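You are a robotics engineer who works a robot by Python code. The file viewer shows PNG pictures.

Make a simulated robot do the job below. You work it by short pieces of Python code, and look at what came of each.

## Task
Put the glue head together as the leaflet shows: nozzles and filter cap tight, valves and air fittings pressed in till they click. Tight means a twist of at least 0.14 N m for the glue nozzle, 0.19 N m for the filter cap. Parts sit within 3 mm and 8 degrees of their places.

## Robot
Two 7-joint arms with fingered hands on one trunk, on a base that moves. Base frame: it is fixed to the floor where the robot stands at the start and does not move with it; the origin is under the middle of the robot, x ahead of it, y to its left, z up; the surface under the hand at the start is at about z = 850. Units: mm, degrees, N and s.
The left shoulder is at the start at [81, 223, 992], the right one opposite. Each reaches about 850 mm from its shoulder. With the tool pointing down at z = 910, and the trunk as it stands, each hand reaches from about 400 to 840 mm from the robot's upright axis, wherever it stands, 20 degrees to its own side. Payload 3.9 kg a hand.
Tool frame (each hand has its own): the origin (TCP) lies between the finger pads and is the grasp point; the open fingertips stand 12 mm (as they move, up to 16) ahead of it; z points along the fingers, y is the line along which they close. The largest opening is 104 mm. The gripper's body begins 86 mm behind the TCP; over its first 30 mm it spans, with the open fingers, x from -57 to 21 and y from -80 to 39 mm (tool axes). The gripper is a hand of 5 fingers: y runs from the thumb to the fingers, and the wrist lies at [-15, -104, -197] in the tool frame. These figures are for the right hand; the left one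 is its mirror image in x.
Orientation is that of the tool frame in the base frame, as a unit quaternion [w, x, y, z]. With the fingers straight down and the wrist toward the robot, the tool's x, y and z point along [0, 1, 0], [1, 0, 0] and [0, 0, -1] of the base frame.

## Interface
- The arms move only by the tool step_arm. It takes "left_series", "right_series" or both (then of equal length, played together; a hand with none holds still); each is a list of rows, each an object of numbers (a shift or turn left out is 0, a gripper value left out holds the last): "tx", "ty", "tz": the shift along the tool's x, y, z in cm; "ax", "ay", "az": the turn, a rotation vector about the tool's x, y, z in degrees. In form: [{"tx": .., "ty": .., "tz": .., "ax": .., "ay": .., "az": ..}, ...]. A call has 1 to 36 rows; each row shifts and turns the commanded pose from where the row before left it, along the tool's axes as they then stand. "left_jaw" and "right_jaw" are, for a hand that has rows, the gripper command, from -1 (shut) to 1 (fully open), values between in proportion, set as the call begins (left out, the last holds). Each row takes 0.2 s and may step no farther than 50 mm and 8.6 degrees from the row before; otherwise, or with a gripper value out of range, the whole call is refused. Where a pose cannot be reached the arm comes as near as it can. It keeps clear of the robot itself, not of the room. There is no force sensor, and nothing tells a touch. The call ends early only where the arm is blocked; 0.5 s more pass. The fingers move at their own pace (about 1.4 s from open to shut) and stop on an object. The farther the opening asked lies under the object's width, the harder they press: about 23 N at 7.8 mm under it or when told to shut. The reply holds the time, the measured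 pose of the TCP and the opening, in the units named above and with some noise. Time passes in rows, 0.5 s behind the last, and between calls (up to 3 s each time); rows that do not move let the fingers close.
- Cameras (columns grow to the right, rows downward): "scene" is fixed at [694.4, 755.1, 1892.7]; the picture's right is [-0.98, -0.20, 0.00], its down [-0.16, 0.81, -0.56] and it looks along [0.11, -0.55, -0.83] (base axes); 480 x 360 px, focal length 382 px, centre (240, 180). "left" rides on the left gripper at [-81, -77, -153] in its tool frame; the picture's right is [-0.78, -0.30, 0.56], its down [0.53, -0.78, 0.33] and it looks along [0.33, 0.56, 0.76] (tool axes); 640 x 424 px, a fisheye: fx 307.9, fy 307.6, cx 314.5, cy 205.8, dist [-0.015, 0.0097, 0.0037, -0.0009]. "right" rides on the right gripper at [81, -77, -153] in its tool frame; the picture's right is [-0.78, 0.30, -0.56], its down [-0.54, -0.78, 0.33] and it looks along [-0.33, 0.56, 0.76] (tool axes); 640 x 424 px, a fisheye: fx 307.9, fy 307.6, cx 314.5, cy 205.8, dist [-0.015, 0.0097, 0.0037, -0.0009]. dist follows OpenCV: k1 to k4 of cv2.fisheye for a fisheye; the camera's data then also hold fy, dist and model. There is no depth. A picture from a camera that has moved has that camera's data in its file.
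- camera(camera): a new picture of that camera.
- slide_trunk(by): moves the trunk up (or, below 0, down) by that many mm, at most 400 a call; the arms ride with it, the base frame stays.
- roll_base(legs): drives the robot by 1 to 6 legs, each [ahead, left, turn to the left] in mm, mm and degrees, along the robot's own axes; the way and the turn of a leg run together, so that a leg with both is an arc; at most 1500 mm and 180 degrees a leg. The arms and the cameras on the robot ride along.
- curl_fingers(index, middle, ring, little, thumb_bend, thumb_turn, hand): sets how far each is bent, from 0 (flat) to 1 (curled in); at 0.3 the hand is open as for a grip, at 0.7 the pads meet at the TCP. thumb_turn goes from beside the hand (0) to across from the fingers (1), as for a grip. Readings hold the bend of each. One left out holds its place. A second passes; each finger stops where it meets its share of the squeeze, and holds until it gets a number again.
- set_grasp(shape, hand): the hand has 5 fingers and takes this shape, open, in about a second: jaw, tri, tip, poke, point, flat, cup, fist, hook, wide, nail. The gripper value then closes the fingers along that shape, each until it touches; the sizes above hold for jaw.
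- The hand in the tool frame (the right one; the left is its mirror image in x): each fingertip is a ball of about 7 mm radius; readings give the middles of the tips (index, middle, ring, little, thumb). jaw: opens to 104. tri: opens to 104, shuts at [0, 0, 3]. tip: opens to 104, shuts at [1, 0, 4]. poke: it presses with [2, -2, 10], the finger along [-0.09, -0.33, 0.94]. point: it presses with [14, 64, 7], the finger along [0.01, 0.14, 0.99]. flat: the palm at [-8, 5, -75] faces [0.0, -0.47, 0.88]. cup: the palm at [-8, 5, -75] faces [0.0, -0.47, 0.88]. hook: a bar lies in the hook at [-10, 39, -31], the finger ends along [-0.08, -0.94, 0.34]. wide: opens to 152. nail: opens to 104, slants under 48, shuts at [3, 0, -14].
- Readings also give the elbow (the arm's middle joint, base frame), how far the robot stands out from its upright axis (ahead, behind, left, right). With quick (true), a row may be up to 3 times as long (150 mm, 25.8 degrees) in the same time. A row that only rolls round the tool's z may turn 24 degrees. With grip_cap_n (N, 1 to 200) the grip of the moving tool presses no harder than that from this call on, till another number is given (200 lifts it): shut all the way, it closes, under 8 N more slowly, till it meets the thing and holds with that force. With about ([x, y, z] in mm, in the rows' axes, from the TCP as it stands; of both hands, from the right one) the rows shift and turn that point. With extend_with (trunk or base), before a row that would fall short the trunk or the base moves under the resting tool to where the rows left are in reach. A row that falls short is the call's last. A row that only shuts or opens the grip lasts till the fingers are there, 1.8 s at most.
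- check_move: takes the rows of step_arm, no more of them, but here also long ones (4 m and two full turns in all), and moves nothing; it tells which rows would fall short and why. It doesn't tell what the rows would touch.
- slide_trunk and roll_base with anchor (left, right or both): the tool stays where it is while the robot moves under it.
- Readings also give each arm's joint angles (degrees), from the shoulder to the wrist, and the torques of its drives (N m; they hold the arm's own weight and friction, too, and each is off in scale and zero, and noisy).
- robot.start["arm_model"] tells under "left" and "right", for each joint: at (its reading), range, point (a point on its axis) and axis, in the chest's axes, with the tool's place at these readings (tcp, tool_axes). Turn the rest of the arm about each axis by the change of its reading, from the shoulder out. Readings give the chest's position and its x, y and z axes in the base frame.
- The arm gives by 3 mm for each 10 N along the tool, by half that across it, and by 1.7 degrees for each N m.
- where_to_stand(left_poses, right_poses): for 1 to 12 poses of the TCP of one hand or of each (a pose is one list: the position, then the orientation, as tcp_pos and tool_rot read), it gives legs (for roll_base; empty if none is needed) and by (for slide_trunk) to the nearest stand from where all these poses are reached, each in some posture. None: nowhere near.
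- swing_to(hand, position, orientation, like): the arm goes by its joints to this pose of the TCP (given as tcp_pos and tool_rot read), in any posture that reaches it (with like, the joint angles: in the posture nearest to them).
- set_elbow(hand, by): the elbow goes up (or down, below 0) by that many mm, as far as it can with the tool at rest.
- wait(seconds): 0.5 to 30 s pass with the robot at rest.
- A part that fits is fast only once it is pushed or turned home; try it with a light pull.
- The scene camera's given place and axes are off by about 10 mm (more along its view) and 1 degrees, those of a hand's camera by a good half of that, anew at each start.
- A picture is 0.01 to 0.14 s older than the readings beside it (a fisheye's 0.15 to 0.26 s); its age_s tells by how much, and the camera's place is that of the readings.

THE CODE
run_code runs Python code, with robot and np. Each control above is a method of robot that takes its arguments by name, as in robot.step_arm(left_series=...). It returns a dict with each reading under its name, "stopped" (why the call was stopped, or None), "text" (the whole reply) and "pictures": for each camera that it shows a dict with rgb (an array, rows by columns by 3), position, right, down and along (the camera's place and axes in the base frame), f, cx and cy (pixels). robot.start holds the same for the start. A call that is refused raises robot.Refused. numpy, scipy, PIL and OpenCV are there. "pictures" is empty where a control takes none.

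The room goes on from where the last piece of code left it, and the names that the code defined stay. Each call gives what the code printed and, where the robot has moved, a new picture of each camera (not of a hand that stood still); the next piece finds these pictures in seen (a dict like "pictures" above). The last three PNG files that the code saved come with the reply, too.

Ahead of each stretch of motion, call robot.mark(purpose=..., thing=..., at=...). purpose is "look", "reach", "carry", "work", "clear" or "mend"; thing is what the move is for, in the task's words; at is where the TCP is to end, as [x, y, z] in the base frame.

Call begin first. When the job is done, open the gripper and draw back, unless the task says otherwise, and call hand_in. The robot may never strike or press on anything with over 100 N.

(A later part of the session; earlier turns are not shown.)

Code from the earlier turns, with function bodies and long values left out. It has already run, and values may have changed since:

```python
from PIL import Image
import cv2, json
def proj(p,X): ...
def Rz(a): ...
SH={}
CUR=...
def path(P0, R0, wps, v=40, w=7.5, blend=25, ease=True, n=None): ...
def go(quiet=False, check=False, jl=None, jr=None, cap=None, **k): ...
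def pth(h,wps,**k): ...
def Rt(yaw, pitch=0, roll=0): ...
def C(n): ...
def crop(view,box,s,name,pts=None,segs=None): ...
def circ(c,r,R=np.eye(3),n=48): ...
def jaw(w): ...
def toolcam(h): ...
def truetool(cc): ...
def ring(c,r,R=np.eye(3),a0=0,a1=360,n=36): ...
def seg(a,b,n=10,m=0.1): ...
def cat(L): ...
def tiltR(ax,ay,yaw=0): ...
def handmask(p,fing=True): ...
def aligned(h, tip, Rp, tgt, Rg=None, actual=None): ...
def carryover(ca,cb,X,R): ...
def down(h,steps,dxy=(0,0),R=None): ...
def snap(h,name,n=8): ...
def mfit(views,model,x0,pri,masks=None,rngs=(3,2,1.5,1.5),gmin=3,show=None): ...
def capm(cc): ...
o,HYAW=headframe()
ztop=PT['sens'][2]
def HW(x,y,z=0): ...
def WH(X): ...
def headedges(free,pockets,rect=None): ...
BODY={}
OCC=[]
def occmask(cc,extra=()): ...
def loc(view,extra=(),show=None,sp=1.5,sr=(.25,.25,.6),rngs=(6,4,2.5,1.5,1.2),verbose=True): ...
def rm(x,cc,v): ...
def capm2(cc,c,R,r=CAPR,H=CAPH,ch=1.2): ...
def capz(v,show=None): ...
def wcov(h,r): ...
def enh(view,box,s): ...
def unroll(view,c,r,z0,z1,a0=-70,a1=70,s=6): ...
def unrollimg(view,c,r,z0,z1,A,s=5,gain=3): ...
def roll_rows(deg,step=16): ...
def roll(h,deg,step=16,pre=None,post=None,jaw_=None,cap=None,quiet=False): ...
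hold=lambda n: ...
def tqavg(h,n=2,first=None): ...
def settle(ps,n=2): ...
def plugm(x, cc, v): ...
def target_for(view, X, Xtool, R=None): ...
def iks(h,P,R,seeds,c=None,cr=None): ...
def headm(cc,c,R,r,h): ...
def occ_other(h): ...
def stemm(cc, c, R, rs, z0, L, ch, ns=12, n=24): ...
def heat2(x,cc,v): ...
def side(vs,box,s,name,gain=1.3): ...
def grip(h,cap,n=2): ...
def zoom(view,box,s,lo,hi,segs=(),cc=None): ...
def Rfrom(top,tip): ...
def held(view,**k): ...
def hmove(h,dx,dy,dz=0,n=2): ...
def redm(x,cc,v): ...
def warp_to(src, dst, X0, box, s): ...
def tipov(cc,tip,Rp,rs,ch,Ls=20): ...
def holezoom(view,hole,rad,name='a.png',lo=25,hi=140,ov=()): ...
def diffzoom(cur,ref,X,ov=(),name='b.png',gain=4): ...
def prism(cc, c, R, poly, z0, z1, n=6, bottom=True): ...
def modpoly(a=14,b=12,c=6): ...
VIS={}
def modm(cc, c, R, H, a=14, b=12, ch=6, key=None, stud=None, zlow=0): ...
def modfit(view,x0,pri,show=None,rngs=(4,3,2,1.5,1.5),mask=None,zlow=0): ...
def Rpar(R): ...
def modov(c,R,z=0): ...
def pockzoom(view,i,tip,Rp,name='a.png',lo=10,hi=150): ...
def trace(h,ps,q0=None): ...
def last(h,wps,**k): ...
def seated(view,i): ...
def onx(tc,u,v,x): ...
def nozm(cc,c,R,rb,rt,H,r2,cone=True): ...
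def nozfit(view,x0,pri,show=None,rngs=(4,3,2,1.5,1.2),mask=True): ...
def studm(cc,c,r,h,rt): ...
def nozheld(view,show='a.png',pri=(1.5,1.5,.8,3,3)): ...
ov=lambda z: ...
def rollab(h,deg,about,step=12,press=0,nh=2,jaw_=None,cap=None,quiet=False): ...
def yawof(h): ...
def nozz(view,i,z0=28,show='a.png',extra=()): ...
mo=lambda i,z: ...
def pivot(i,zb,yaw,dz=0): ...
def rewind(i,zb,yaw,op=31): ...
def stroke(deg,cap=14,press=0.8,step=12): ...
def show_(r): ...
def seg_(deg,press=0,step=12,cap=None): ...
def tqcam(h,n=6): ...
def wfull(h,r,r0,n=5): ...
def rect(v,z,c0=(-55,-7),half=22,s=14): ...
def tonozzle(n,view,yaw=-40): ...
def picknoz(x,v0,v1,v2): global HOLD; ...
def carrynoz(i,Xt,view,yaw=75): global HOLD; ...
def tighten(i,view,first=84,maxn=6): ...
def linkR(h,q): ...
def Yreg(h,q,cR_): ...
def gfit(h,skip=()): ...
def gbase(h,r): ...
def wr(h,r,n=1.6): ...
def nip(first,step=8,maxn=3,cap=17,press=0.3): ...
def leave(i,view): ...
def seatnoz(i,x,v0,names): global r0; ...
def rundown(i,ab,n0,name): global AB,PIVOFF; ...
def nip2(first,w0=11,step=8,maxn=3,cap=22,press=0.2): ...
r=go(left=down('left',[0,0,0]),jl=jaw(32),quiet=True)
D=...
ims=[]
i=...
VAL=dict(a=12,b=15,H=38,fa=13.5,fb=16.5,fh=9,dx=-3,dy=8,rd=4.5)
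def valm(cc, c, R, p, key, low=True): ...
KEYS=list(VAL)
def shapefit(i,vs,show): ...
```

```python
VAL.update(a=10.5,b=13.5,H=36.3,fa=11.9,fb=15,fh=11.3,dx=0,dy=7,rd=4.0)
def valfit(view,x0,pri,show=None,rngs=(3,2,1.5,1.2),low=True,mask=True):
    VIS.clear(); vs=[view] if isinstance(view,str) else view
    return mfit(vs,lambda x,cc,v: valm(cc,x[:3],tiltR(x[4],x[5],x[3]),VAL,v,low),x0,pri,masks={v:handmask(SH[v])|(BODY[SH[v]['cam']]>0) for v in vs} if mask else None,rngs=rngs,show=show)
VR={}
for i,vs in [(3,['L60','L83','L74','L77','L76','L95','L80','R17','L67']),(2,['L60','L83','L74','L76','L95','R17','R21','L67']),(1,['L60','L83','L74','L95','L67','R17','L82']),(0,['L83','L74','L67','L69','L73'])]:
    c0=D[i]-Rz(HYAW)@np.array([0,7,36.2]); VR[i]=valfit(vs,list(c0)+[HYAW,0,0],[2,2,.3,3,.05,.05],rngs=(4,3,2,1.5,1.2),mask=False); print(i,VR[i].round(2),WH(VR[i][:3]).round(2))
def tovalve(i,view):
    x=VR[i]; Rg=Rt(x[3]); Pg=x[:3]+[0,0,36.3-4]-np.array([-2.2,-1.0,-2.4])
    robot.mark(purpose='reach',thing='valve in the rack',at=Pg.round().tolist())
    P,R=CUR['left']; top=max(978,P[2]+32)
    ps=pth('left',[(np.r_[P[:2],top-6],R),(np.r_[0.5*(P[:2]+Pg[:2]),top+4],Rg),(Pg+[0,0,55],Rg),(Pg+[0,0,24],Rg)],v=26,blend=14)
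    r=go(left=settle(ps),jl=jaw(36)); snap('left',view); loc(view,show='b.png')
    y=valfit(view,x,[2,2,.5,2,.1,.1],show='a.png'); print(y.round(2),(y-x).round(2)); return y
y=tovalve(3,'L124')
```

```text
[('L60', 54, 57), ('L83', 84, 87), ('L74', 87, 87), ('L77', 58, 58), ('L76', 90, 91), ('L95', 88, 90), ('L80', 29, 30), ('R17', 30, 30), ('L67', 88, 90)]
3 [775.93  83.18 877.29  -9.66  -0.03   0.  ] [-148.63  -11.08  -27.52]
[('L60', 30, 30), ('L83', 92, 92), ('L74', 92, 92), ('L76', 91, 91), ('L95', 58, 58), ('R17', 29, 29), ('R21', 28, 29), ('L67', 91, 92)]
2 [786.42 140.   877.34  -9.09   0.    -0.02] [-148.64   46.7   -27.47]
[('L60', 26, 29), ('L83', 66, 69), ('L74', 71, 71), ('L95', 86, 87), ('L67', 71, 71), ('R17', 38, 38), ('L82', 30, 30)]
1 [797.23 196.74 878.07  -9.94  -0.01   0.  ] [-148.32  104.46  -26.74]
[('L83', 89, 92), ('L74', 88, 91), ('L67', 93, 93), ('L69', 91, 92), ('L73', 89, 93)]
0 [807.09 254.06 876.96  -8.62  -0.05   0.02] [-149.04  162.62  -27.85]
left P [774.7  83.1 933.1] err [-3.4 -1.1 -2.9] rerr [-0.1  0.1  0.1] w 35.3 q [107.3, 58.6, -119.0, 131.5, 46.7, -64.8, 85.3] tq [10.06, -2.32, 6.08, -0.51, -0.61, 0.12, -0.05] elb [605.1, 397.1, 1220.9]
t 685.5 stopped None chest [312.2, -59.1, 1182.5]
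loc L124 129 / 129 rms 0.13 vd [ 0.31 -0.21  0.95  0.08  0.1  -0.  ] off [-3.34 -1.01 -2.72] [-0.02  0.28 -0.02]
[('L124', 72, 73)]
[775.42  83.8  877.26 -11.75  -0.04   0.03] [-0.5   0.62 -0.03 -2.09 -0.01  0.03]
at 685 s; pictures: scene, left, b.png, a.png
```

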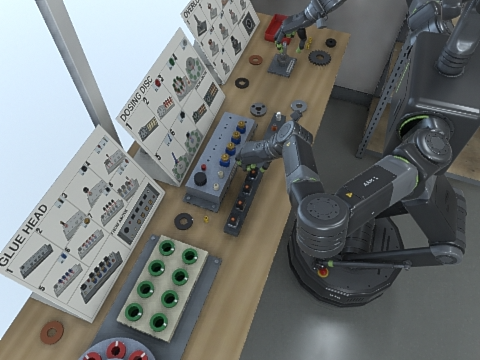

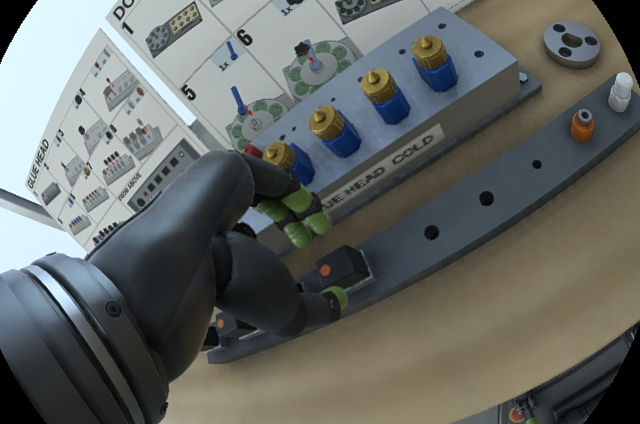

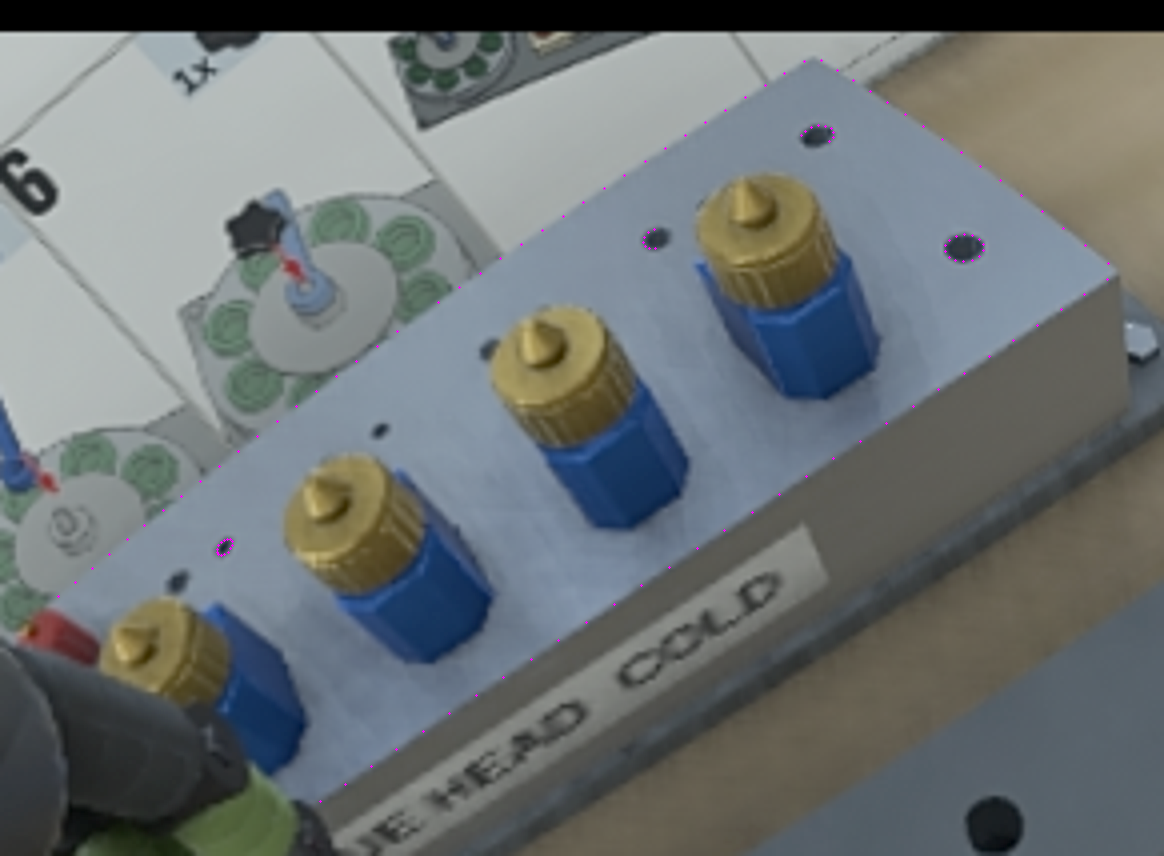

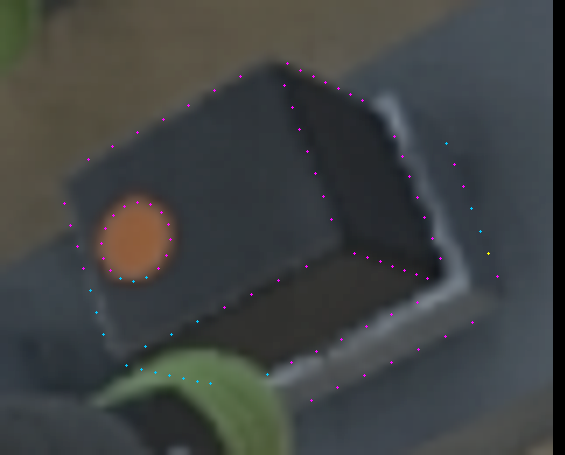

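```python
def pickval(i,v0,v1,v2,cap=20):
    x=VR[i]; Rg=Rt(-10.3); Pg=target_for(v0,x[:3]+[0,0,36.3],[0,-0.3,-4.3],Rg)
    r=go(left=settle(pth('left',[(Pg+[0,0,12],Rg),(Pg,Rg)],v=10,blend=6)),quiet=True)
    snap('left',v1); loc(v1); y1=valfit(v1,x,[2,2,.3,2,1,1],show='a.png'); Pt,Rr=truetool(C(v1)); tt=Rr.T@(x[:3]+[0,0,36.3]-Pt); print('open: fit-true',(y1-x).round(2),'top in tool',tt.round(2))
    e=tt-[0,-0.3,-4.3]
    if abs(e[0])>1.5 or abs(e[1])>1.8 or abs(e[2])>1.5: go(left=settle([(CUR['left'][0]+Rg@e,Rg)],1),quiet=True)
    r=grip('left',cap); snap('left',v2); loc(v2)
    y2=valfit(v2,x,[2,2,.3,2,2,2],show='b.png'); Pt,Rr=truetool(C(v2)); print('held: fit-true',(y2-x).round(2),'top in tool',(Rr.T@(y2[:3]+[0,0,36.3]-Pt)).round(2),wr('left',r).round(1)); return y1,y2
y1,y2=pickval(3,'L124','L125','L126')
```

```text
loc L125 97 / 97 rms 0.13 vd [ 0.27  1.08  1.51  0.16  0.25 -0.08] off [-3.53 -2.41 -1.87] [0.02 0.4  0.14]
[('L125', 61, 61)]
open: fit-true [-0.57  0.8  -0.07 -2.77 -0.28  0.38] top in tool [ 1.41 -0.39 -3.46]
tips [-8.7, 15.2, 4.0] [9.6, 13.8, 4.1] [0.7, -16.8, 3.1] w 15.6 (array([-0.65,  0.19]), 17.04, 3.73)
loc L126 97 / 98 rms 0.11 vd [ 0.75  0.81  0.49  0.15  0.13 -0.08] off [-2.74 -2.79 -2.72] [-0.    0.26  0.13]
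[('L126', 45, 49)]
held: fit-true [-0.85  0.45  0.06  2.9  -0.09  2.54] top in tool [ 1.94 -2.14 -4.36] [-0.  -0.1  0.3 -0. ]
at 689 s; pictures: scene, left, a.png, b.png
```

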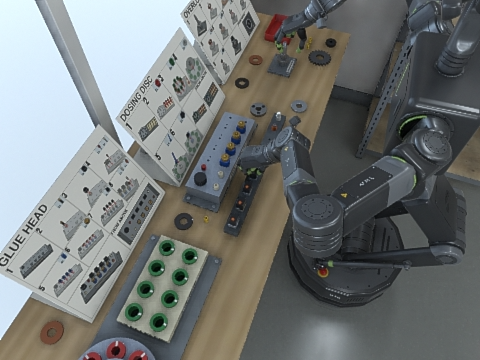

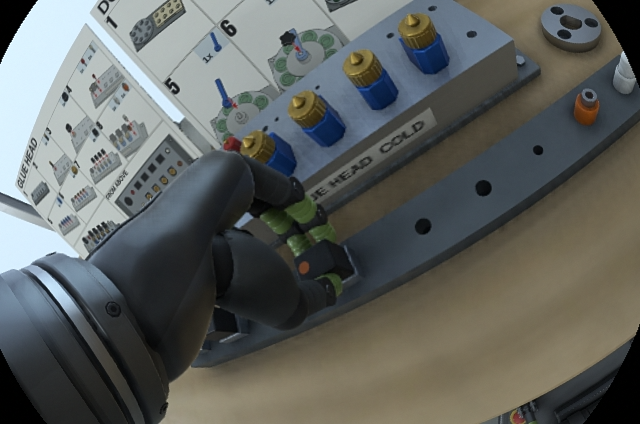

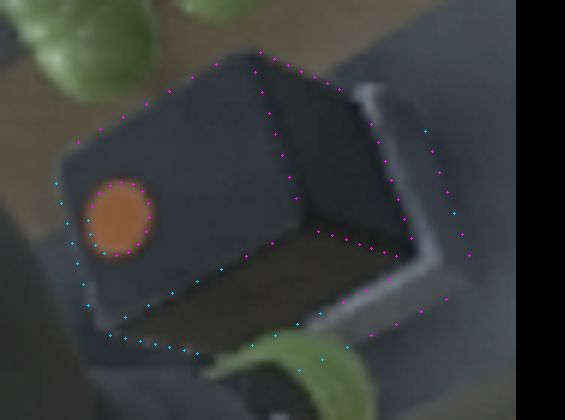

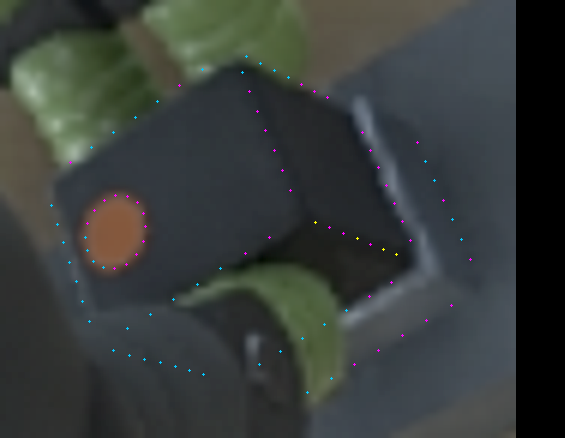

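```python
Pt,Rr=truetool(C('L126')); Xt=Rr.T@(y2[:3]-Pt); print(Xt); HOLD=(C('L126'),y2[:3].copy(),tiltR(y2[4],y2[5],y2[3]))
def carryval(j,Xt,view,Rg=None,h=26):
    Rg=Rt(HYAW) if Rg is None else Rg; Pg=HW(0,-7-48*j,h)-Rg@Xt-np.array([-2.2,-1.0,-2.3])
    robot.mark(purpose='carry',thing='valve to its holes',at=Pg.round().tolist())
    P,R=CUR['left']
    ps=pth('left',[(P+[0,0,22],R)],v=8,ease=False)+path(P+[0,0,22],R,[(np.r_[P[:2]+[4,0],1002],R),(np.r_[0.5*(P[:2]+Pg[:2]),1018],Rg),(np.r_[Pg[:2]-[3,0],1010],Rg),(Pg,Rg)],v=26,blend=12)
    r=go(left=settle(ps)); c,tip,Rp=held(view); return r,c,tip,Rp
r,c,tip,Rp=carryval(0,Xt,'L127',Rt(HYAW-3))
x=valfit('L127',list(tip)+Rpar(Rp),[2,2,.5,4,3,3],show='a.png'); print(WH(x[:3]).round(2),x[3:].round(2),r['left_fingertips'])
Image.fromarray(zoom('L127',(280,220,390,320),10,0,130)).save('b.png')
```

```text
[ 1.97204421 -1.98016381 31.94249147]
left P [924.2  57.2 962.8] err [-2.3 -1.6 -2.2] rerr [ 0.2 -0.   0.1] w 15.2 q [107.0, 44.6, -114.9, 98.1, 65.7, -51.9, 60.9] tq [15.46, -0.89, 7.42, -1.16, -0.64, 0.37, 0.04] elb [655.7, 333.2, 1235.7]
t 693.3 stopped None chest [313.0, -58.1, 1181.3]
loc L127 237 / 239 rms 0.17 vd [ 1.39  0.24 -0.02  0.02  0.06 -0.07] off [-1.38 -1.58 -3.24] [0.2 0.  0.1]
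tip [ 0.89 -7.32 25.07] tilt [-0.2  2.3  0.5]
[('L127', 52, 52)]
[ 0.49 -7.53 25.26] [-10.2   -0.02   2.58] [[-9.1, 14.7, 4.1], [9.6, 13.8, 4.1], [25.4, -4.7, -64.8], [36.9, -5.9, -69.5], [0.7, -16.8, 3.1]]
at 693 s; pictures: scene, left, a.png, b.png
```

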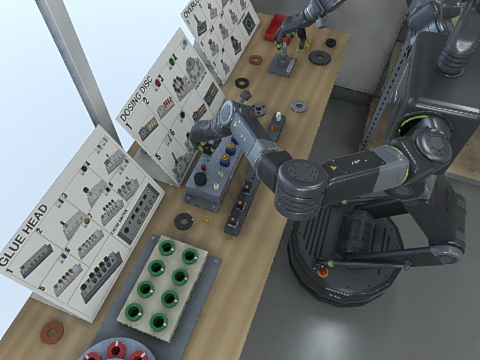

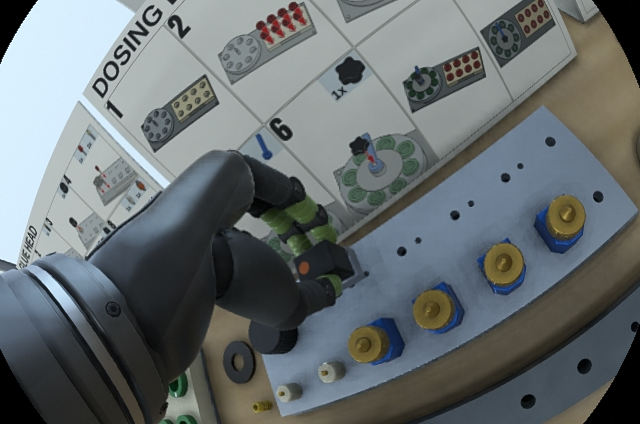

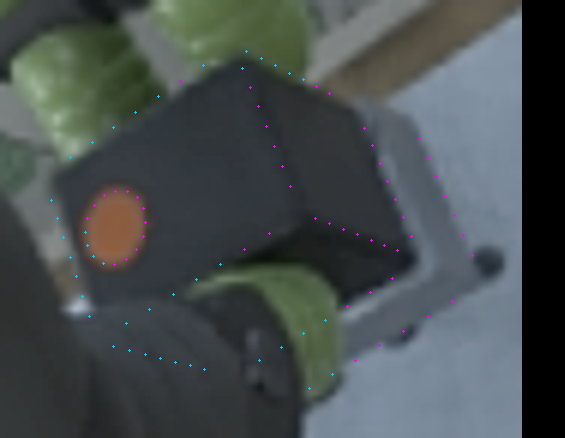

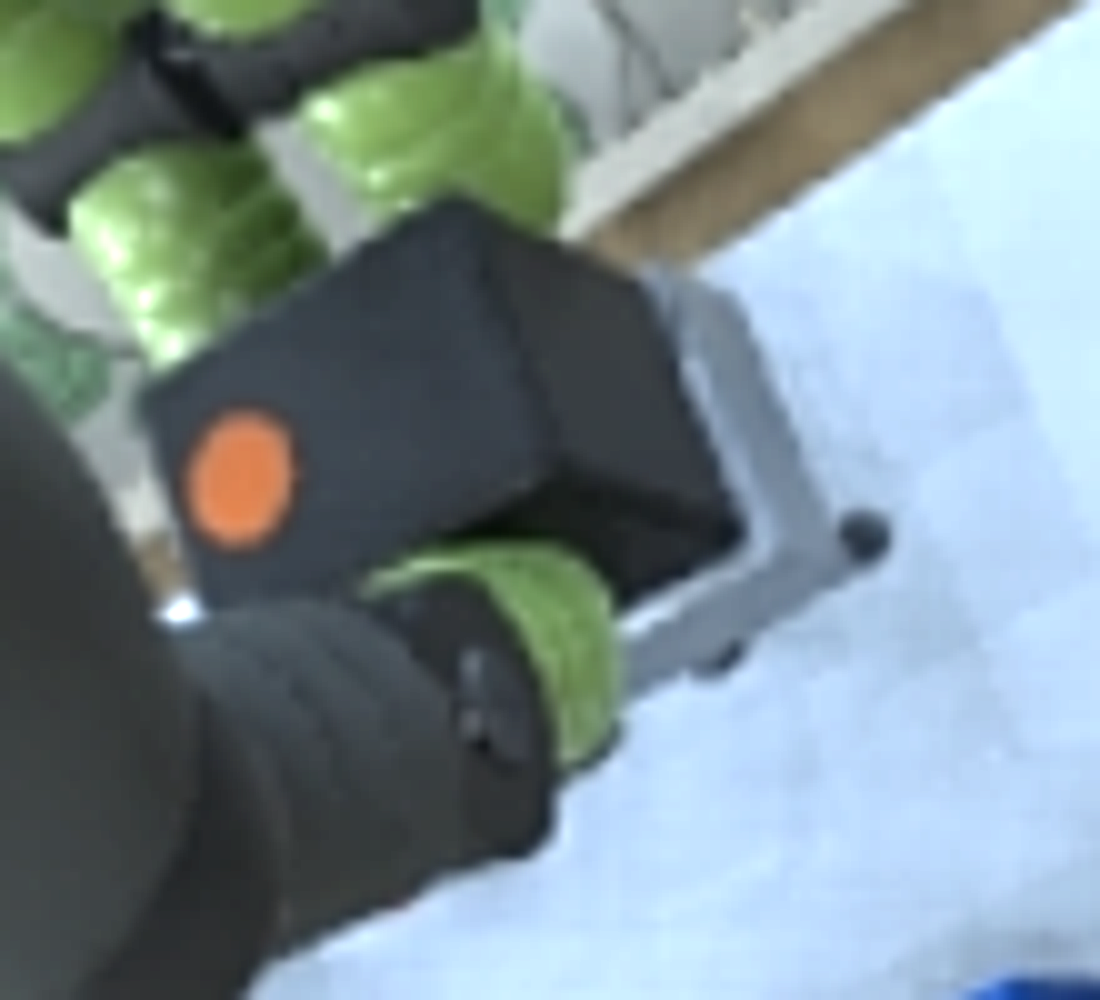

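```python
snap('scene','S14',24); snap('right','R40',6)
c0=VR[3][:3].copy(); c0[2]=875.5
pts=[c0+Rz(HYAW)@np.array([0,d,0]) for d in (7,-8)]
u,v=proj(C('S14'),c0).round().astype(int); print(u,v)
a=zoom('S14',(u-22,v-40,u+22,v+25),14,10,120); b=zoom('S14',(u-22,v-40,u+22,v+25),14,10,120,[circ(p,r_,np.eye(3)) for p,r_ in zip(pts,(3.7,2.4))])
Image.fromarray(np.hstack([a,b])).save('a.png')
Image.fromarray(SH['R40']['rgb']).resize((1280,848),Image.BICUBIC).save('b.png')
```

```text
254 177
at 693 s; pictures: a.png, b.png
```

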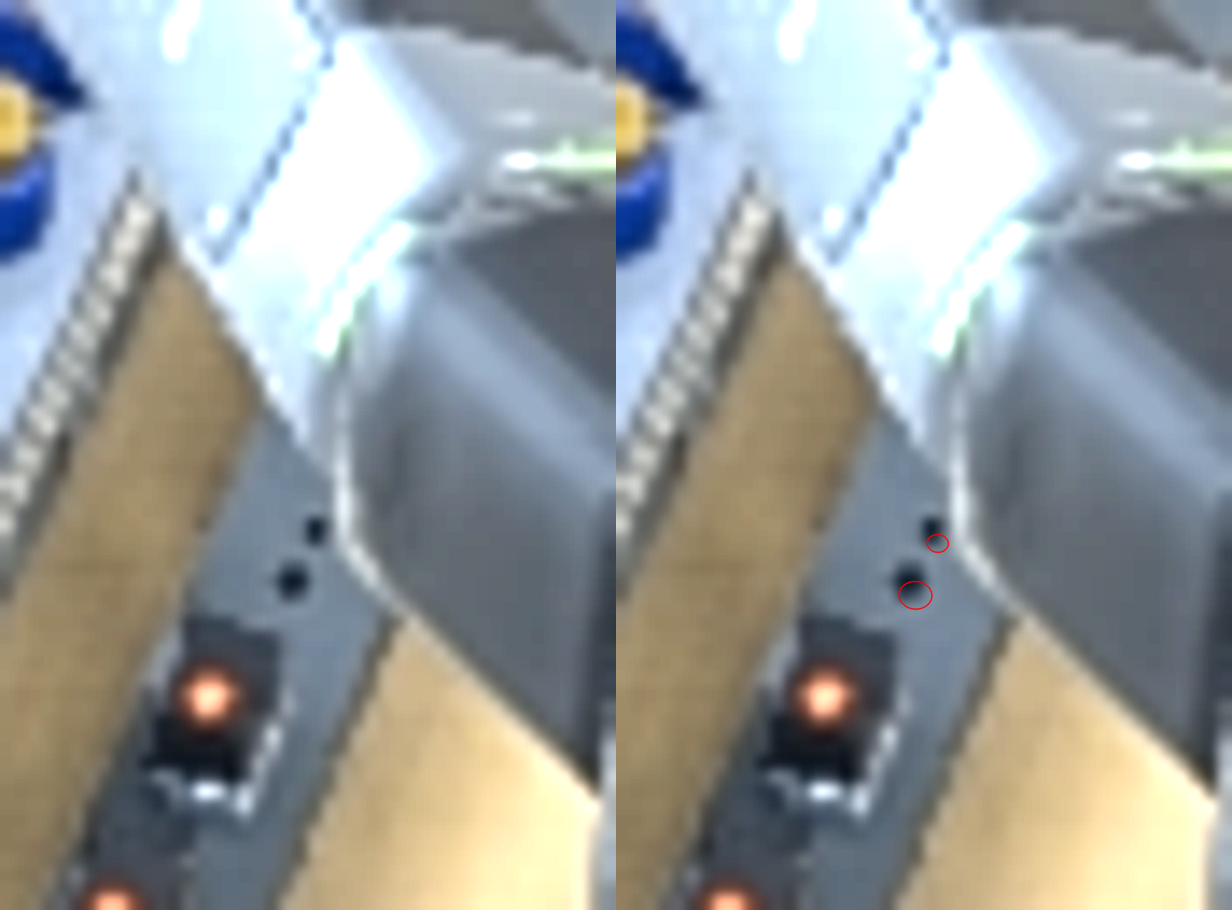

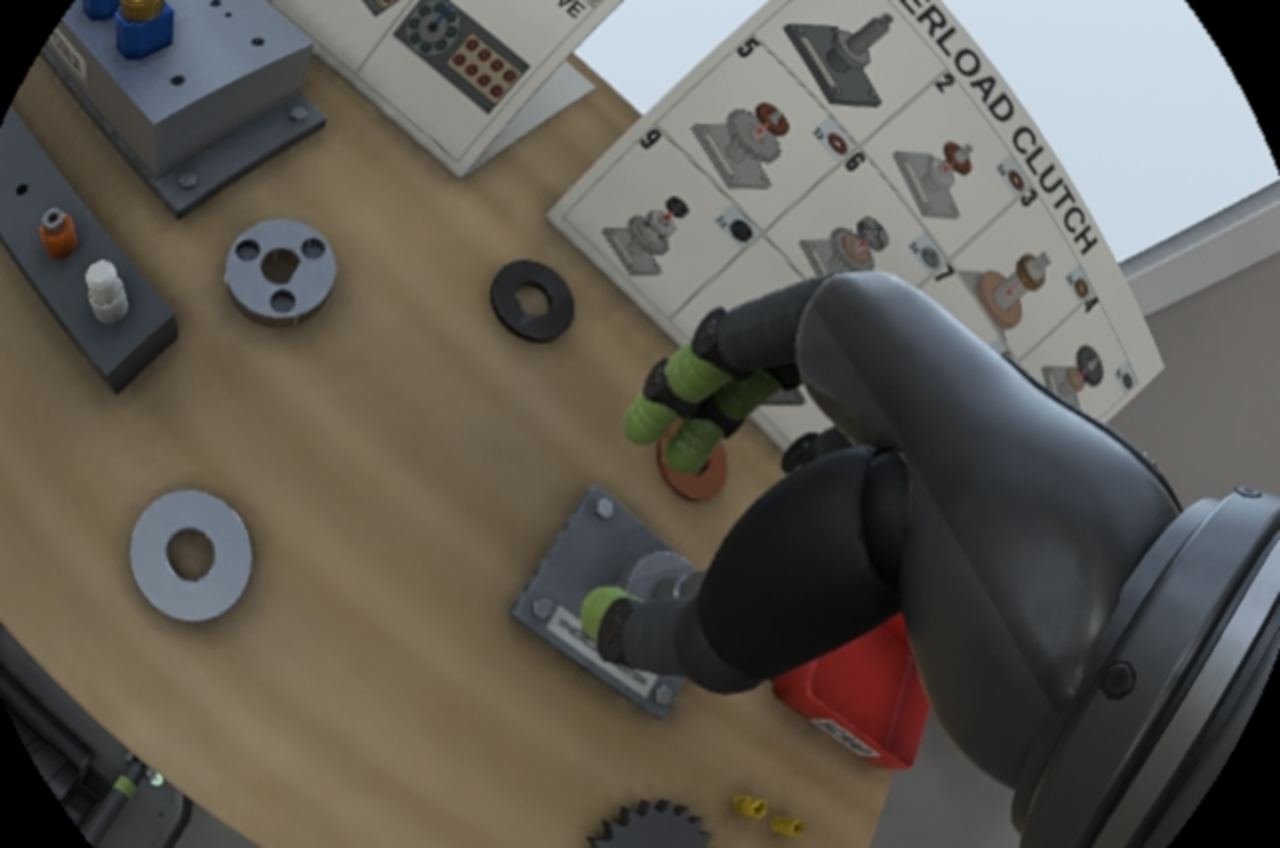

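```python
cs=C('S14'); im=SH['S14']['rgb'].astype(float)
def cen(uv,f,r=3):
    u,v=np.round(uv).astype(int); w=f(im[v-r:v+r+1,u-r:u+r+1]); w=np.clip(w-np.median(w)-0.2*(w.max()-np.median(w)),0,None); yy,xx=np.mgrid[-r:r+1,-r:r+1]; return np.array([u+(w*xx).sum()/w.sum(),v+(w*yy).sum()/w.sum()])
for i in (2,1,0):
    X=VR[i][:3]+Rz(VR[i][3])@[0,7,36.3]; p_=proj(cs,X); print('dot',i,(cen(p_+[-.4,-1],lambda a:a[...,0]-a[...,2])-p_).round(2))
for X in pts: p_=proj(cs,X); print('hole',(cen(p_+[-.4,-1],lambda a:-a.mean(2),2)-p_).round(2))
# richer model with rounded edges
def valm2(cc,c,R,p,key,held=False):
    v=R.T@(cc['position']-c); L=[]; W=lambda x,y,z: c+R@np.array([x,y,z]); rb,rf=p['rb'],p['rf']
    sg=[(1,1),(-1,1),(-1,-1),(1,-1)]; nrm=np.array([(0,1),(-1,0),(0,-1),(1,0)],float)
    hw=lambda n,a,b: a*abs(n[0])+b*abs(n[1])
    vis=[v[:2]@n>hw(n,p['a'],p['b'])+25 for n in nrm]; hid=[v[:2]@n<hw(n,p['a'],p['b'])-10 for n in nrm]; vis,hid=VIS.setdefault(key,(vis,hid))
    def hedge(i,a,b,z,r,top,n=7,m=.17):
        nn=nrm[i]; d=np.array([v[:2]@nn-hw(nn,a,b),v[2]-z]); d/=np.linalg.norm(d); o=np.array([d[1],-d[0]])   # outward normal of the silhouette
        off=hw(nn,a,b)-r+r*o[0]; zz=(z-r if top else z+r)+r*o[1]; t=np.array([-nn[1],nn[0]])*hw([nn[1],nn[0]],a,b)
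        return seg(W(*(nn*off+t),zz),W(*(nn*off-t),zz),n,m)
    def vedge(i,a,b,z0,z1,r,n=7):
        q=np.array(sg[i%4])*[a-r,b-r]; d=v[:2]-q; d/=np.linalg.norm(d); o=np.array([-d[1],d[0]]); o*=np.sign(o@q); q=q+r*o
        return seg(W(*q,z0),W(*q,z1),n,.1)
    for i in range(4):
        if hid[i]: L.append(hedge(i,p['a'],p['b'],p['H'],rb,True))
        if vis[i]: L.append(hedge(i,p['a'],p['b'],p['fh'],0,True)); L.append(hedge(i,p['fa'],p['fb'],0,rf,False,n=9))
        if (vis[i] and hid[i-1]) or (hid[i] and vis[i-1]):
            L.append(vedge(i,p['a'],p['b'],p['fh']+5,p['H']-2,rb))
            if held: L.append(vedge(i,p['fa'],p['fb'],1,p['fh']-1,rf,3))
    L.append(ring(W(p['dx'],p['dy'],p['H']+p['dz']),p['rd'],R,n=16))
    return cat(L)
V2=dict(a=10.6,b=13.6,H=37,fa=12,fb=15,fh=12,rb=1.0,rf=0.8,dx=0,dy=7,dz=0,rd=4.0); K2=list(V2); out=[]
for i,vs in [(3,['L60','L83','L74','L77','L76','L95','L80','R17','L67','L69','L82','L78']),(2,['L60','L83','L74','L76','L95','R17','R21','L67','L69','L73'])]:
    VIS.clear(); c0=VR[i][:3]-[0,0,.6]
    x=mfit(vs,lambda x,cc,v: valm2(cc,x[:3],Rz(x[3]),dict(zip(K2,x[4:])),v),list(c0)+[HYAW]+[V2[k] for k in K2],[1,1,1.5,3,1,1,1.5,.5,.5,1.5,.7,.01,.5,.5,.01,.3],rngs=(2,1.5,1.2,1.2))
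    print(i,x[:4].round(2),dict(zip(K2,x[4:].round(2).tolist())),'top z',(x[2]+x[6]).round(2)); out.append(x)
```

```text
dot 2 [-0.43 -0.92]
dot 1 [-0.41 -0.71]
dot 0 [-0.57 -1.07]
hole [-0.47 -0.95]
hole [-0.41 -0.89]
[('L60', 53, 53), ('L83', 75, 75), ('L74', 73, 73), ('L77', 53, 53), ('L76', 75, 76), ('L95', 76, 76), ('L80', 28, 30), ('R17', 30, 30), ('L67', 76, 76), ('L69', 75, 75), ('L82', 51, 53), ('L78', 52, 52)]
3 [775.87  83.06 877.05 -10.15] {'a': 10.96, 'b': 13.76, 'H': 36.97, 'fa': 12.14, 'fb': 15.26, 'fh': 12.29, 'rb': 1.97, 'rf': 0.8, 'dx': -0.05, 'dy': 7.06, 'dz': -0.0, 'rd': 4.0} top z 914.02
[('L60', 27, 30), ('L83', 76, 76), ('L74', 75, 75), ('L76', 72, 72), ('L95', 53, 53), ('R17', 30, 30), ('R21', 29, 29), ('L67', 75, 75), ('L69', 76, 76), ('L73', 75, 75)]
2 [786.36 139.89 876.92 -10.36] {'a': 10.82, 'b': 13.78, 'H': 37.24, 'fa': 12.02, 'fb': 14.99, 'fh': 12.49, 'rb': 1.72, 'rf': 0.8, 'dx': -0.01, 'dy': 7.05, 'dz': -0.0, 'rd': 4.02} top z 914.16
at 693 s; pictures: none, as the robot has not moved
```

```python
V2.update(a=10.89,b=13.77,H=37.1,fa=12.06,fb=15.1,fh=12.39,rb=1.85,rf=0.8,dx=0,dy=7.03,dz=0,rd=4.0)
for i in VR: VR[i][2]=877.0
def thumbmask(p):
    h=p['cam']; tc=toolcam(h); t=np.array(p['r'][h+'_fingertips'][4]); rgb=p['rgb'].astype(int); g=((rgb[...,1]>rgb[...,0]*1.12+2)&(rgb[...,1]>rgb[...,2]*1.2)).astype(np.uint8)
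    a=proj(tc,t+[0,-1,-2]); b=proj(tc,t+[0,-8,-35]); near=np.zeros_like(g); cv2.circle(near,tuple(np.round(proj(tc,t)).astype(int).tolist()),20,1,-1)
    m=cv2.dilate(g*near,np.ones((3,3),np.uint8)); cv2.line(m,tuple(np.round(a).astype(int).tolist()),tuple(np.round(b).astype(int).tolist()),1,27)
    return (m>0)
def vfit(view,x0,pri,show=None,rngs=(3,2,1.5,1.2),held=True):
    VIS.clear(); vs=[view] if isinstance(view,str) else view
    return mfit(vs,lambda x,cc,v: valm2(cc,x[:3],tiltR(x[4],x[5],x[3]),V2,v,held),x0,pri,masks={v:thumbmask(SH[v]) for v in vs},rngs=rngs,show=show,gmin=2)
y1=vfit('L125',VR[3],[2,2,.2,3,3,3],held=False); print('open in rack',(y1-VR[3]).round(2),y1[3].round(1))
y2=vfit('L126',list(VR[3][:3])+[-7,0,2],[2,2,.2,4,3,3],held=False,show='b.png'); print('held in rack',(y2-VR[3]).round(2),y2[3].round(1))
tip,Rp=carryover(C('L126'),C('L127'),y2[:3],tiltR(y2[4],y2[5],y2[3])); print(WH(tip).round(2),np.round(Rpar(Rp),2))
for pz in (.2,1,3):
    x=vfit('L127',list(tip)+Rpar(Rp),[2,2,pz,4,3,3],show='a.png'); R_=tiltR(x[4],x[5],x[3]); print(WH(x[:3]).round(2),x[3:].round(2),'pins',WH(x[:3]+R_@[0,7,-12]).round(2),WH(x[:3]+R_@[0,-8,-12]).round(2))
```

```text
[('L125', 65, 66)]
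open in rack [-0.55  0.83 -0.08 -1.52  0.43  0.15] -11.2
[('L126', 59, 59)]
held in rack [-0.66  0.58 -0.07  1.83  0.34  1.68] -7.8
[ 1.06 -7.16 24.66] [-11.02   0.59   1.4 ]
[('L127', 63, 63)]
[ 0.81 -7.3  24.6 ] [-11.94   0.25   1.5 ] pins [ 0.67 -0.31 12.59] [  0.29 -15.3   12.61]
[('L127', 63, 63)]
[ 1.   -7.14 23.99] [-11.85   0.03   1.81] pins [ 0.8  -0.2  11.96] [  0.44 -15.2   12.05]
[('L127', 64, 64)]
[ 1.13 -7.03 23.61] [-11.81  -0.1    1.99] pins [ 0.89 -0.13 11.55] [  0.54 -15.12  11.68]
at 693 s; pictures: b.png, a.png
```

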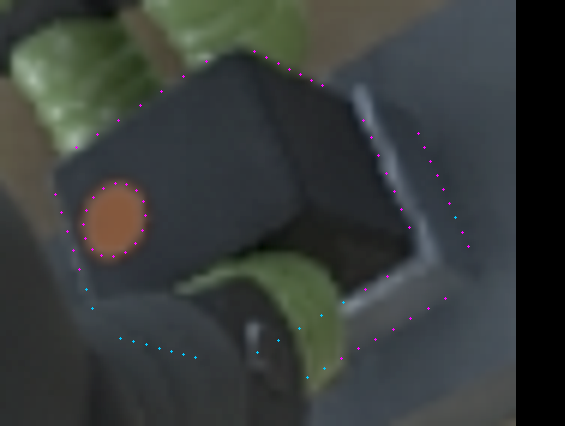

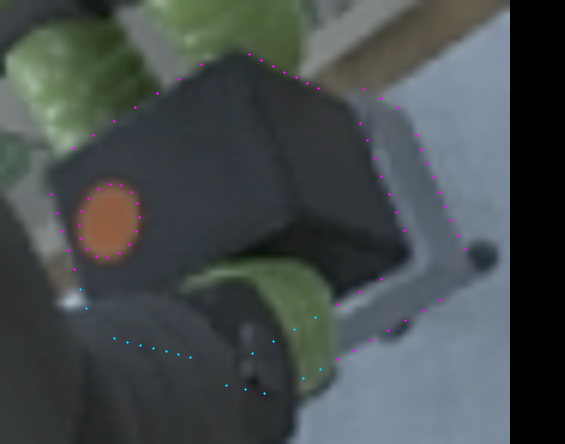

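```python
x=vfit('L127',list(tip)+Rpar(Rp),[2,2,.5,4,3,3])
tip=x[:3].copy(); Rp=tiltR(x[4]-0.2,x[5]-0.1,x[3]+0.7); HOLD=(C('L127'),tip,Rp)
Pa=truetool(C('L127'))[0]
Pn,Rn=aligned('left',tip,Rp,HW(0.4,-7.2,17.8),Rz(HYAW),Pa)
r=go(left=settle(pth('left',[(Pn,Rn)],n=4))); print(wr('left',r).round(2))
def valheld(view,j,pz=.4,show='a.png'):
    c,tip,Rp=held(view); x=vfit(view,list(tip)+Rpar(Rp),[1.5,1.5,pz,3,2,2],show=show); R_=tiltR(x[4],x[5],x[3]); o=np.array([0,48*j,0])
    print('fit',(WH(x[:3])+o).round(2),x[3:].round(2),'pins',(WH(x[:3]+R_@[0,7,-12])+o).round(2),(WH(x[:3]+R_@[0,-8,-12])+o).round(2)); return x
x=valheld('L128',0)
```

```text
[('L127', 63, 63)]
left P [921.9  57.4 954.9] err [-3.3 -1.5 -3.6] rerr [ 0.1 -0.1  0.5] w 14.9 q [106.0, 45.0, -115.0, 99.8, 61.3, -51.9, 65.1] tq [14.58, -1.97, 7.17, -1.49, -0.56, 0.37, 0.01] elb [651.6, 337.5, 1233.3]
t 694.6 stopped None chest [312.9, -58.1, 1181.3]
[ 0.19 -0.45 -0.07 -0.02]
loc L128 224 / 228 rms 0.14 vd [ 1.03  0.35  0.67 -0.01  0.2   0.01] off [-3.2  -1.25 -3.36] [0.01 0.12 0.34]
tip [-1.51 -7.33 17.67] tilt [-0.2  0.1  0.2]
[('L128', 62, 62)]
fit [-1.79 -6.87 17.51] [-10.83   0.35   0.29] pins [-1.82  0.19  5.55] [ -1.91 -14.81   5.47]
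at 695 s; pictures: scene, left, a.png
```

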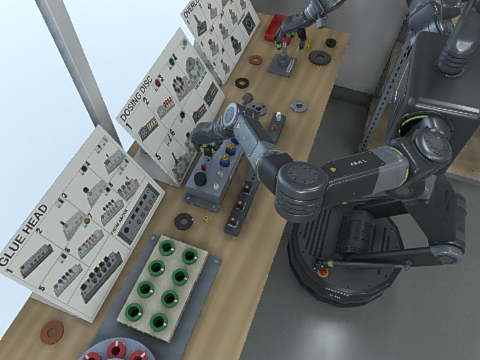

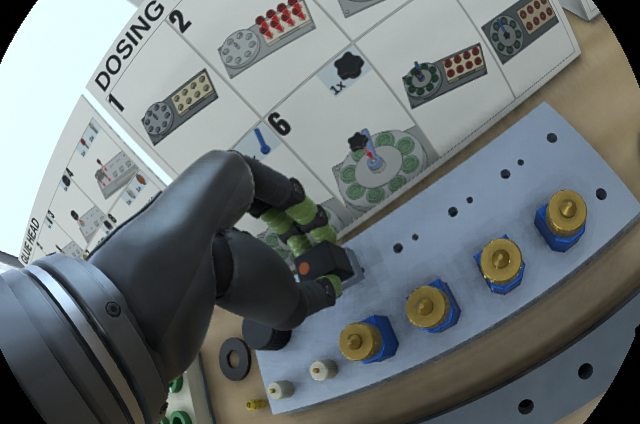

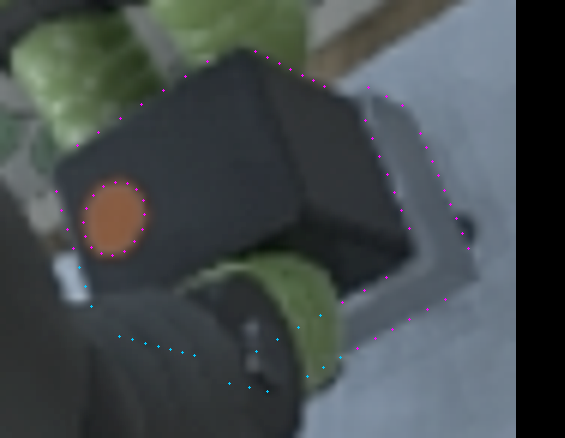

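```python
r=go(left=hmove('left',1.6,0,-1.5),quiet=True); print(wr('left',r).round(2))
x=valheld('L129',0)
```

```text
[ 0.23  0.27  0.03 -0.07]
loc L129 219 / 222 rms 0.15 vd [ 0.49 -0.07  0.04  0.15  0.16 -0.06] off [-2.64 -1.13 -3.64] [0.05 0.14 0.29]
tip [ 0.61 -7.08 15.89] tilt [-0.2  0.1  0.2]
[('L129', 61, 61)]
fit [ 0.36 -6.55 15.71] [-11.58   0.45   0.08] pins [0.46 0.54 3.76] [  0.17 -14.46   3.65]
at 695 s; pictures: scene, a.png
```

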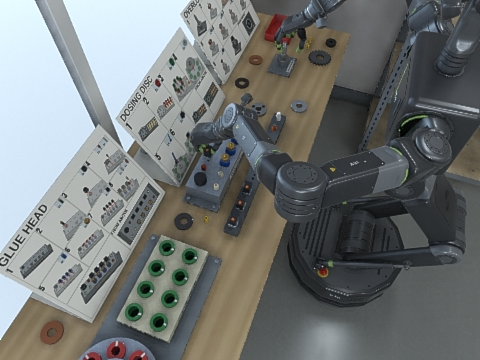

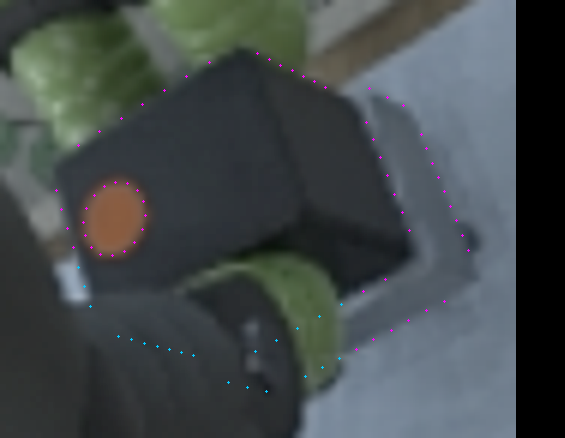

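```python
d=Rz(HYAW)@np.array([-0.1,-0.2,0])
r=go(left=settle(down('left',[1.3,1.3,1.4],dxy=d[:2])),quiet=True); print(wr('left',r).round(2))
x=valheld('L130',0)
```

```text
[-0.4   0.53  0.55 -0.05]
loc L130 213 / 222 rms 0.15 vd [0.5  0.25 0.12 0.04 0.06 0.01] off [-2.75 -1.68 -3.36] [0.03 0.11 0.32]
tip [ 0.52 -7.86 12.17] tilt [-0.2  0.1  0.2]
[('L130', 62, 62)]
fit [ 0.18 -7.41 12.  ] [-10.97   0.32   0.3 ] pins [ 0.17 -0.35  0.03] [  0.04 -15.35  -0.03]
at 696 s; pictures: scene, left, a.png
```

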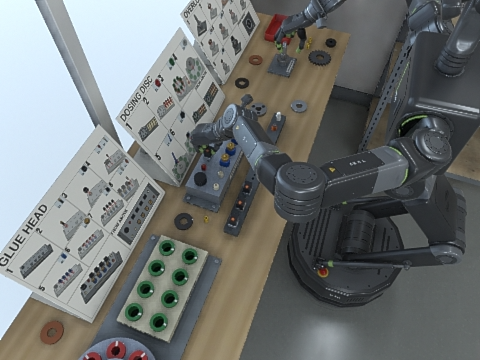

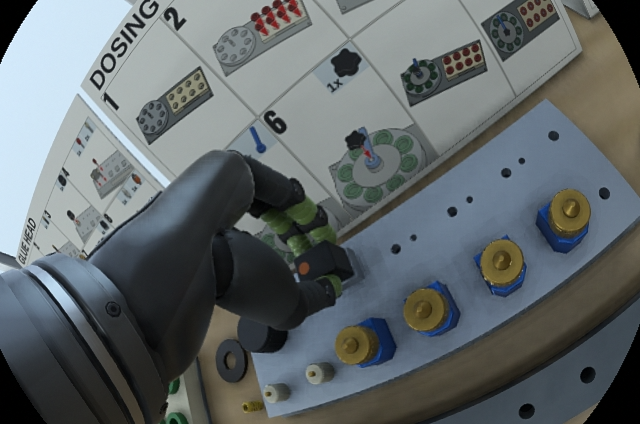

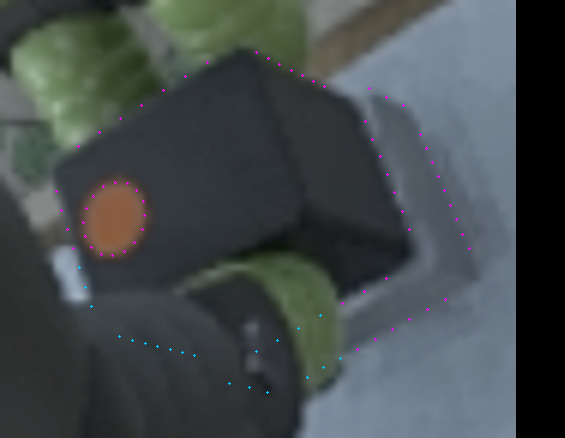

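```python
d=Rz(HYAW)@np.array([-0.2,0.4,0])
r=go(left=settle(down('left',[1,1.3,1.3,1.4],dxy=d[:2])),quiet=True); print(wr('left',r).round(2))
x=valheld('L131',0)
```

```text
[ 0.91  0.03 -2.44 -0.06]
loc L131 215 / 217 rms 0.15 vd [ 0.71  0.24 -0.41  0.07  0.18 -0.09] off [-2.71 -1.64 -1.89] [0.05 0.06 0.37]
tip [ 0.38 -7.39  8.64] tilt [-0.2  0.   0.3]
[('L131', 62, 62)]
fit [-0.03 -6.97  8.4 ] [-10.67   0.65   0.48] pins [-0.13  0.14 -3.53] [ -0.18 -14.85  -3.68]
at 698 s; pictures: scene, left, a.png
```

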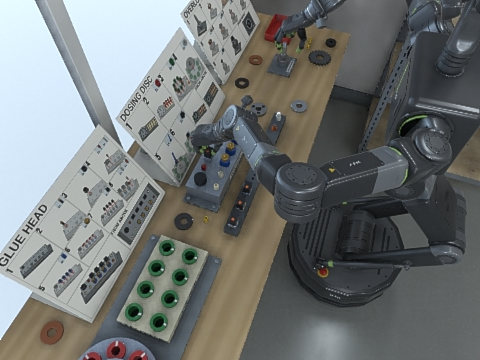

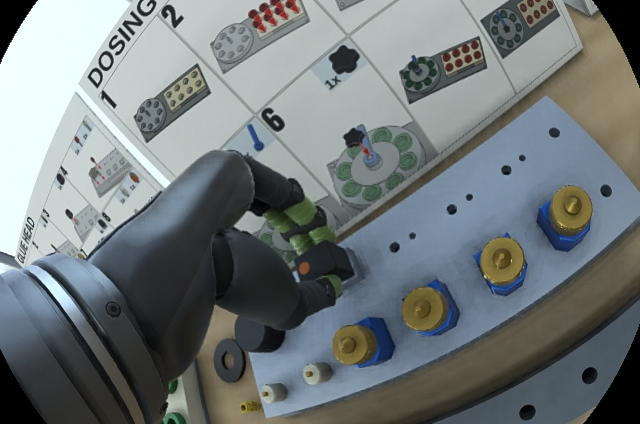

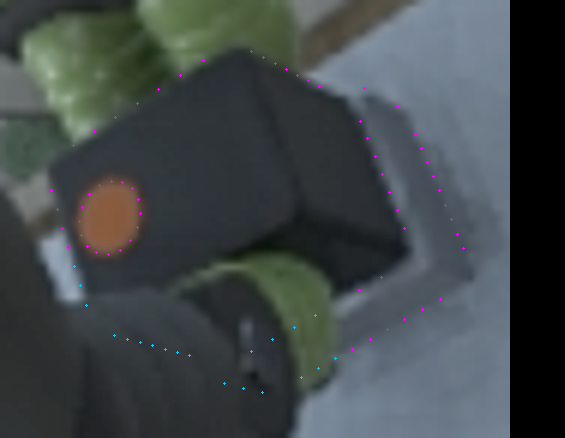

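```python
robot.mark(purpose='work',thing='press the first valve in',at=HW(0,-7,33).round().tolist())
r=go(left=settle(down('left',[1.2,1.3])),quiet=True); print(wr('left',r).round(2),r['left_fingertips'])
x=valheld('L132',0,pz=1)
```

```text
[ 0.31  0.97 -3.66  0.03] [[-8.3, 13.9, 4.3], [8.9, 14.1, 4.1], [25.4, -4.7, -64.8], [36.8, -6.0, -71.3], [0.7, -16.8, 3.1]]
loc L132 221 / 223 rms 0.19 vd [ 0.66 -0.29 -0.02  0.1   0.18 -0.06] off [-2.89 -1.77 -1.42] [ 0.06 -0.02  0.35]
tip [ 0.26 -7.54  6.61] tilt [-0.1 -0.   0.2]
[('L132', 61, 61)]
fit [ 0.01 -7.34  6.36] [-10.56   0.33   0.13] pins [-0.02 -0.28 -5.61] [ -0.04 -15.28  -5.68]
at 699 s; pictures: scene, a.png
```

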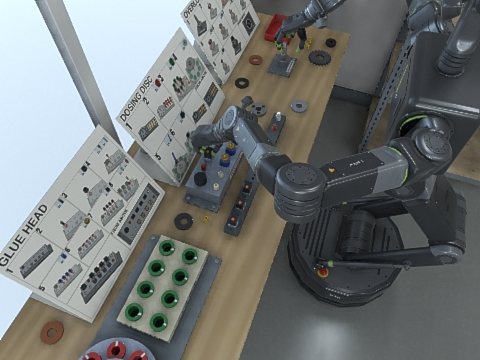

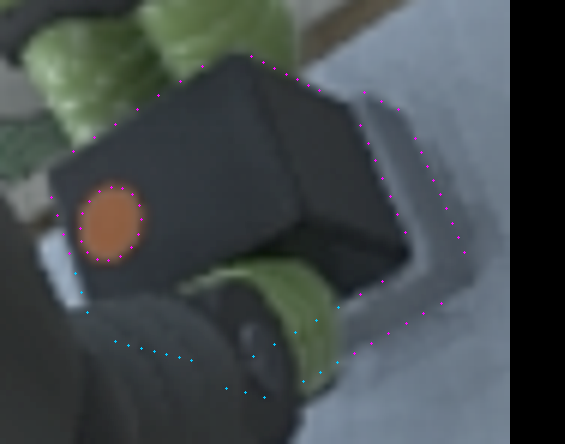

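```python
for k,dz in enumerate((4.0,3.0)):
    r=go(left=settle(down('left',[dz/3]*3),1),quiet=True); w=wr('left',r); print(w.round(2),r['left_fingertips'][0],r['left_fingertips'][4])
    x=valheld('L%d'%(133+k),0,pz=1.5)
    if w[2]<-14: break
```

```text
[ 1.38  0.24 -7.24 -0.02] [-8.3, 13.9, 4.3] [0.7, -16.8, 3.1]
loc L133 217 / 221 rms 0.16 vd [ 1.34 -0.21  0.24  0.11  0.18 -0.09] off [-2.96 -2.3   1.49] [ 0.08 -0.09  0.38]
tip [ 0.33 -8.06  5.52] tilt [-0.1 -0.1  0.3]
[('L133', 61, 61)]
fit [ 0.09 -7.44  5.21] [-9.93  1.    0.22] pins [-0.06 -0.24 -6.67] [  0.08 -15.24  -6.92]
[ 1.09 -0.36 -8.83  0.03] [-8.3, 13.8, 3.4] [0.7, -16.8, 3.1]
loc L134 211 / 216 rms 0.15 vd [ 0.5  -0.13  0.33  0.01  0.14 -0.01] off [-2.74 -2.61  2.99] [ 0.04 -0.14  0.37]
tip [ 0.63 -8.33  4.01] tilt [-0.1 -0.2  0.3]
[('L134', 60, 60)]
fit [ 0.05 -7.53  4.18] [-9.81  1.47  0.41] pins [-0.17 -0.25 -7.64] [ -0.   -15.24  -8.01]
at 701 s; pictures: scene, a.png
```

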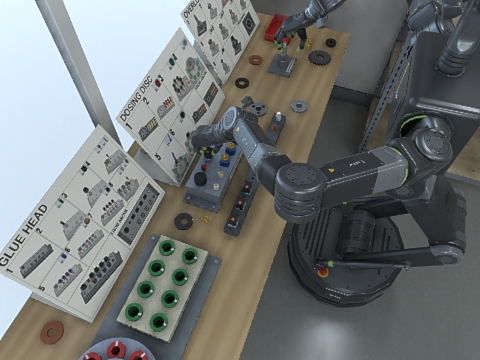

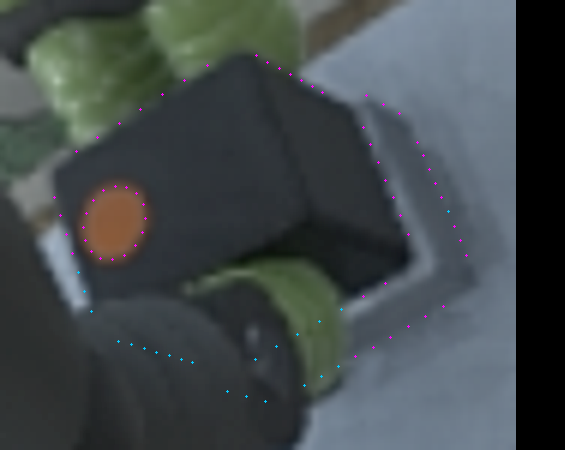

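```python
d=Rz(HYAW)@np.array([-0.3,0.9,0])
r=go(left=settle(down('left',[1.3,1.3,1.4],dxy=d[:2]),1),quiet=True); w=wr('left',r); print(w.round(2),r['left_fingertips'][0],r['left_fingertips'][4])
x=valheld('L135',0,pz=1.5)
```

```text
[ 0.29 -0.07 -9.62 -0.01] [-8.3, 13.8, 3.4] [-0.1, -16.5, 2.5]
loc L135 213 / 217 rms 0.15 vd [ 0.34  0.01  0.87 -0.01  0.15 -0.09] off [-2.81 -2.69  3.24] [-0.03 -0.21  0.25]
tip [ 0.33 -7.56  0.27] tilt [-0.2 -0.3  0.1]
[('L135', 59, 59)]
fit [ 0.02 -7.39  0.88] [-9.99 -0.56 -0.09] pins [  0.    -0.5  -11.19] [  0.13 -15.5  -11.05]
at 702 s; pictures: scene, left, a.png
```

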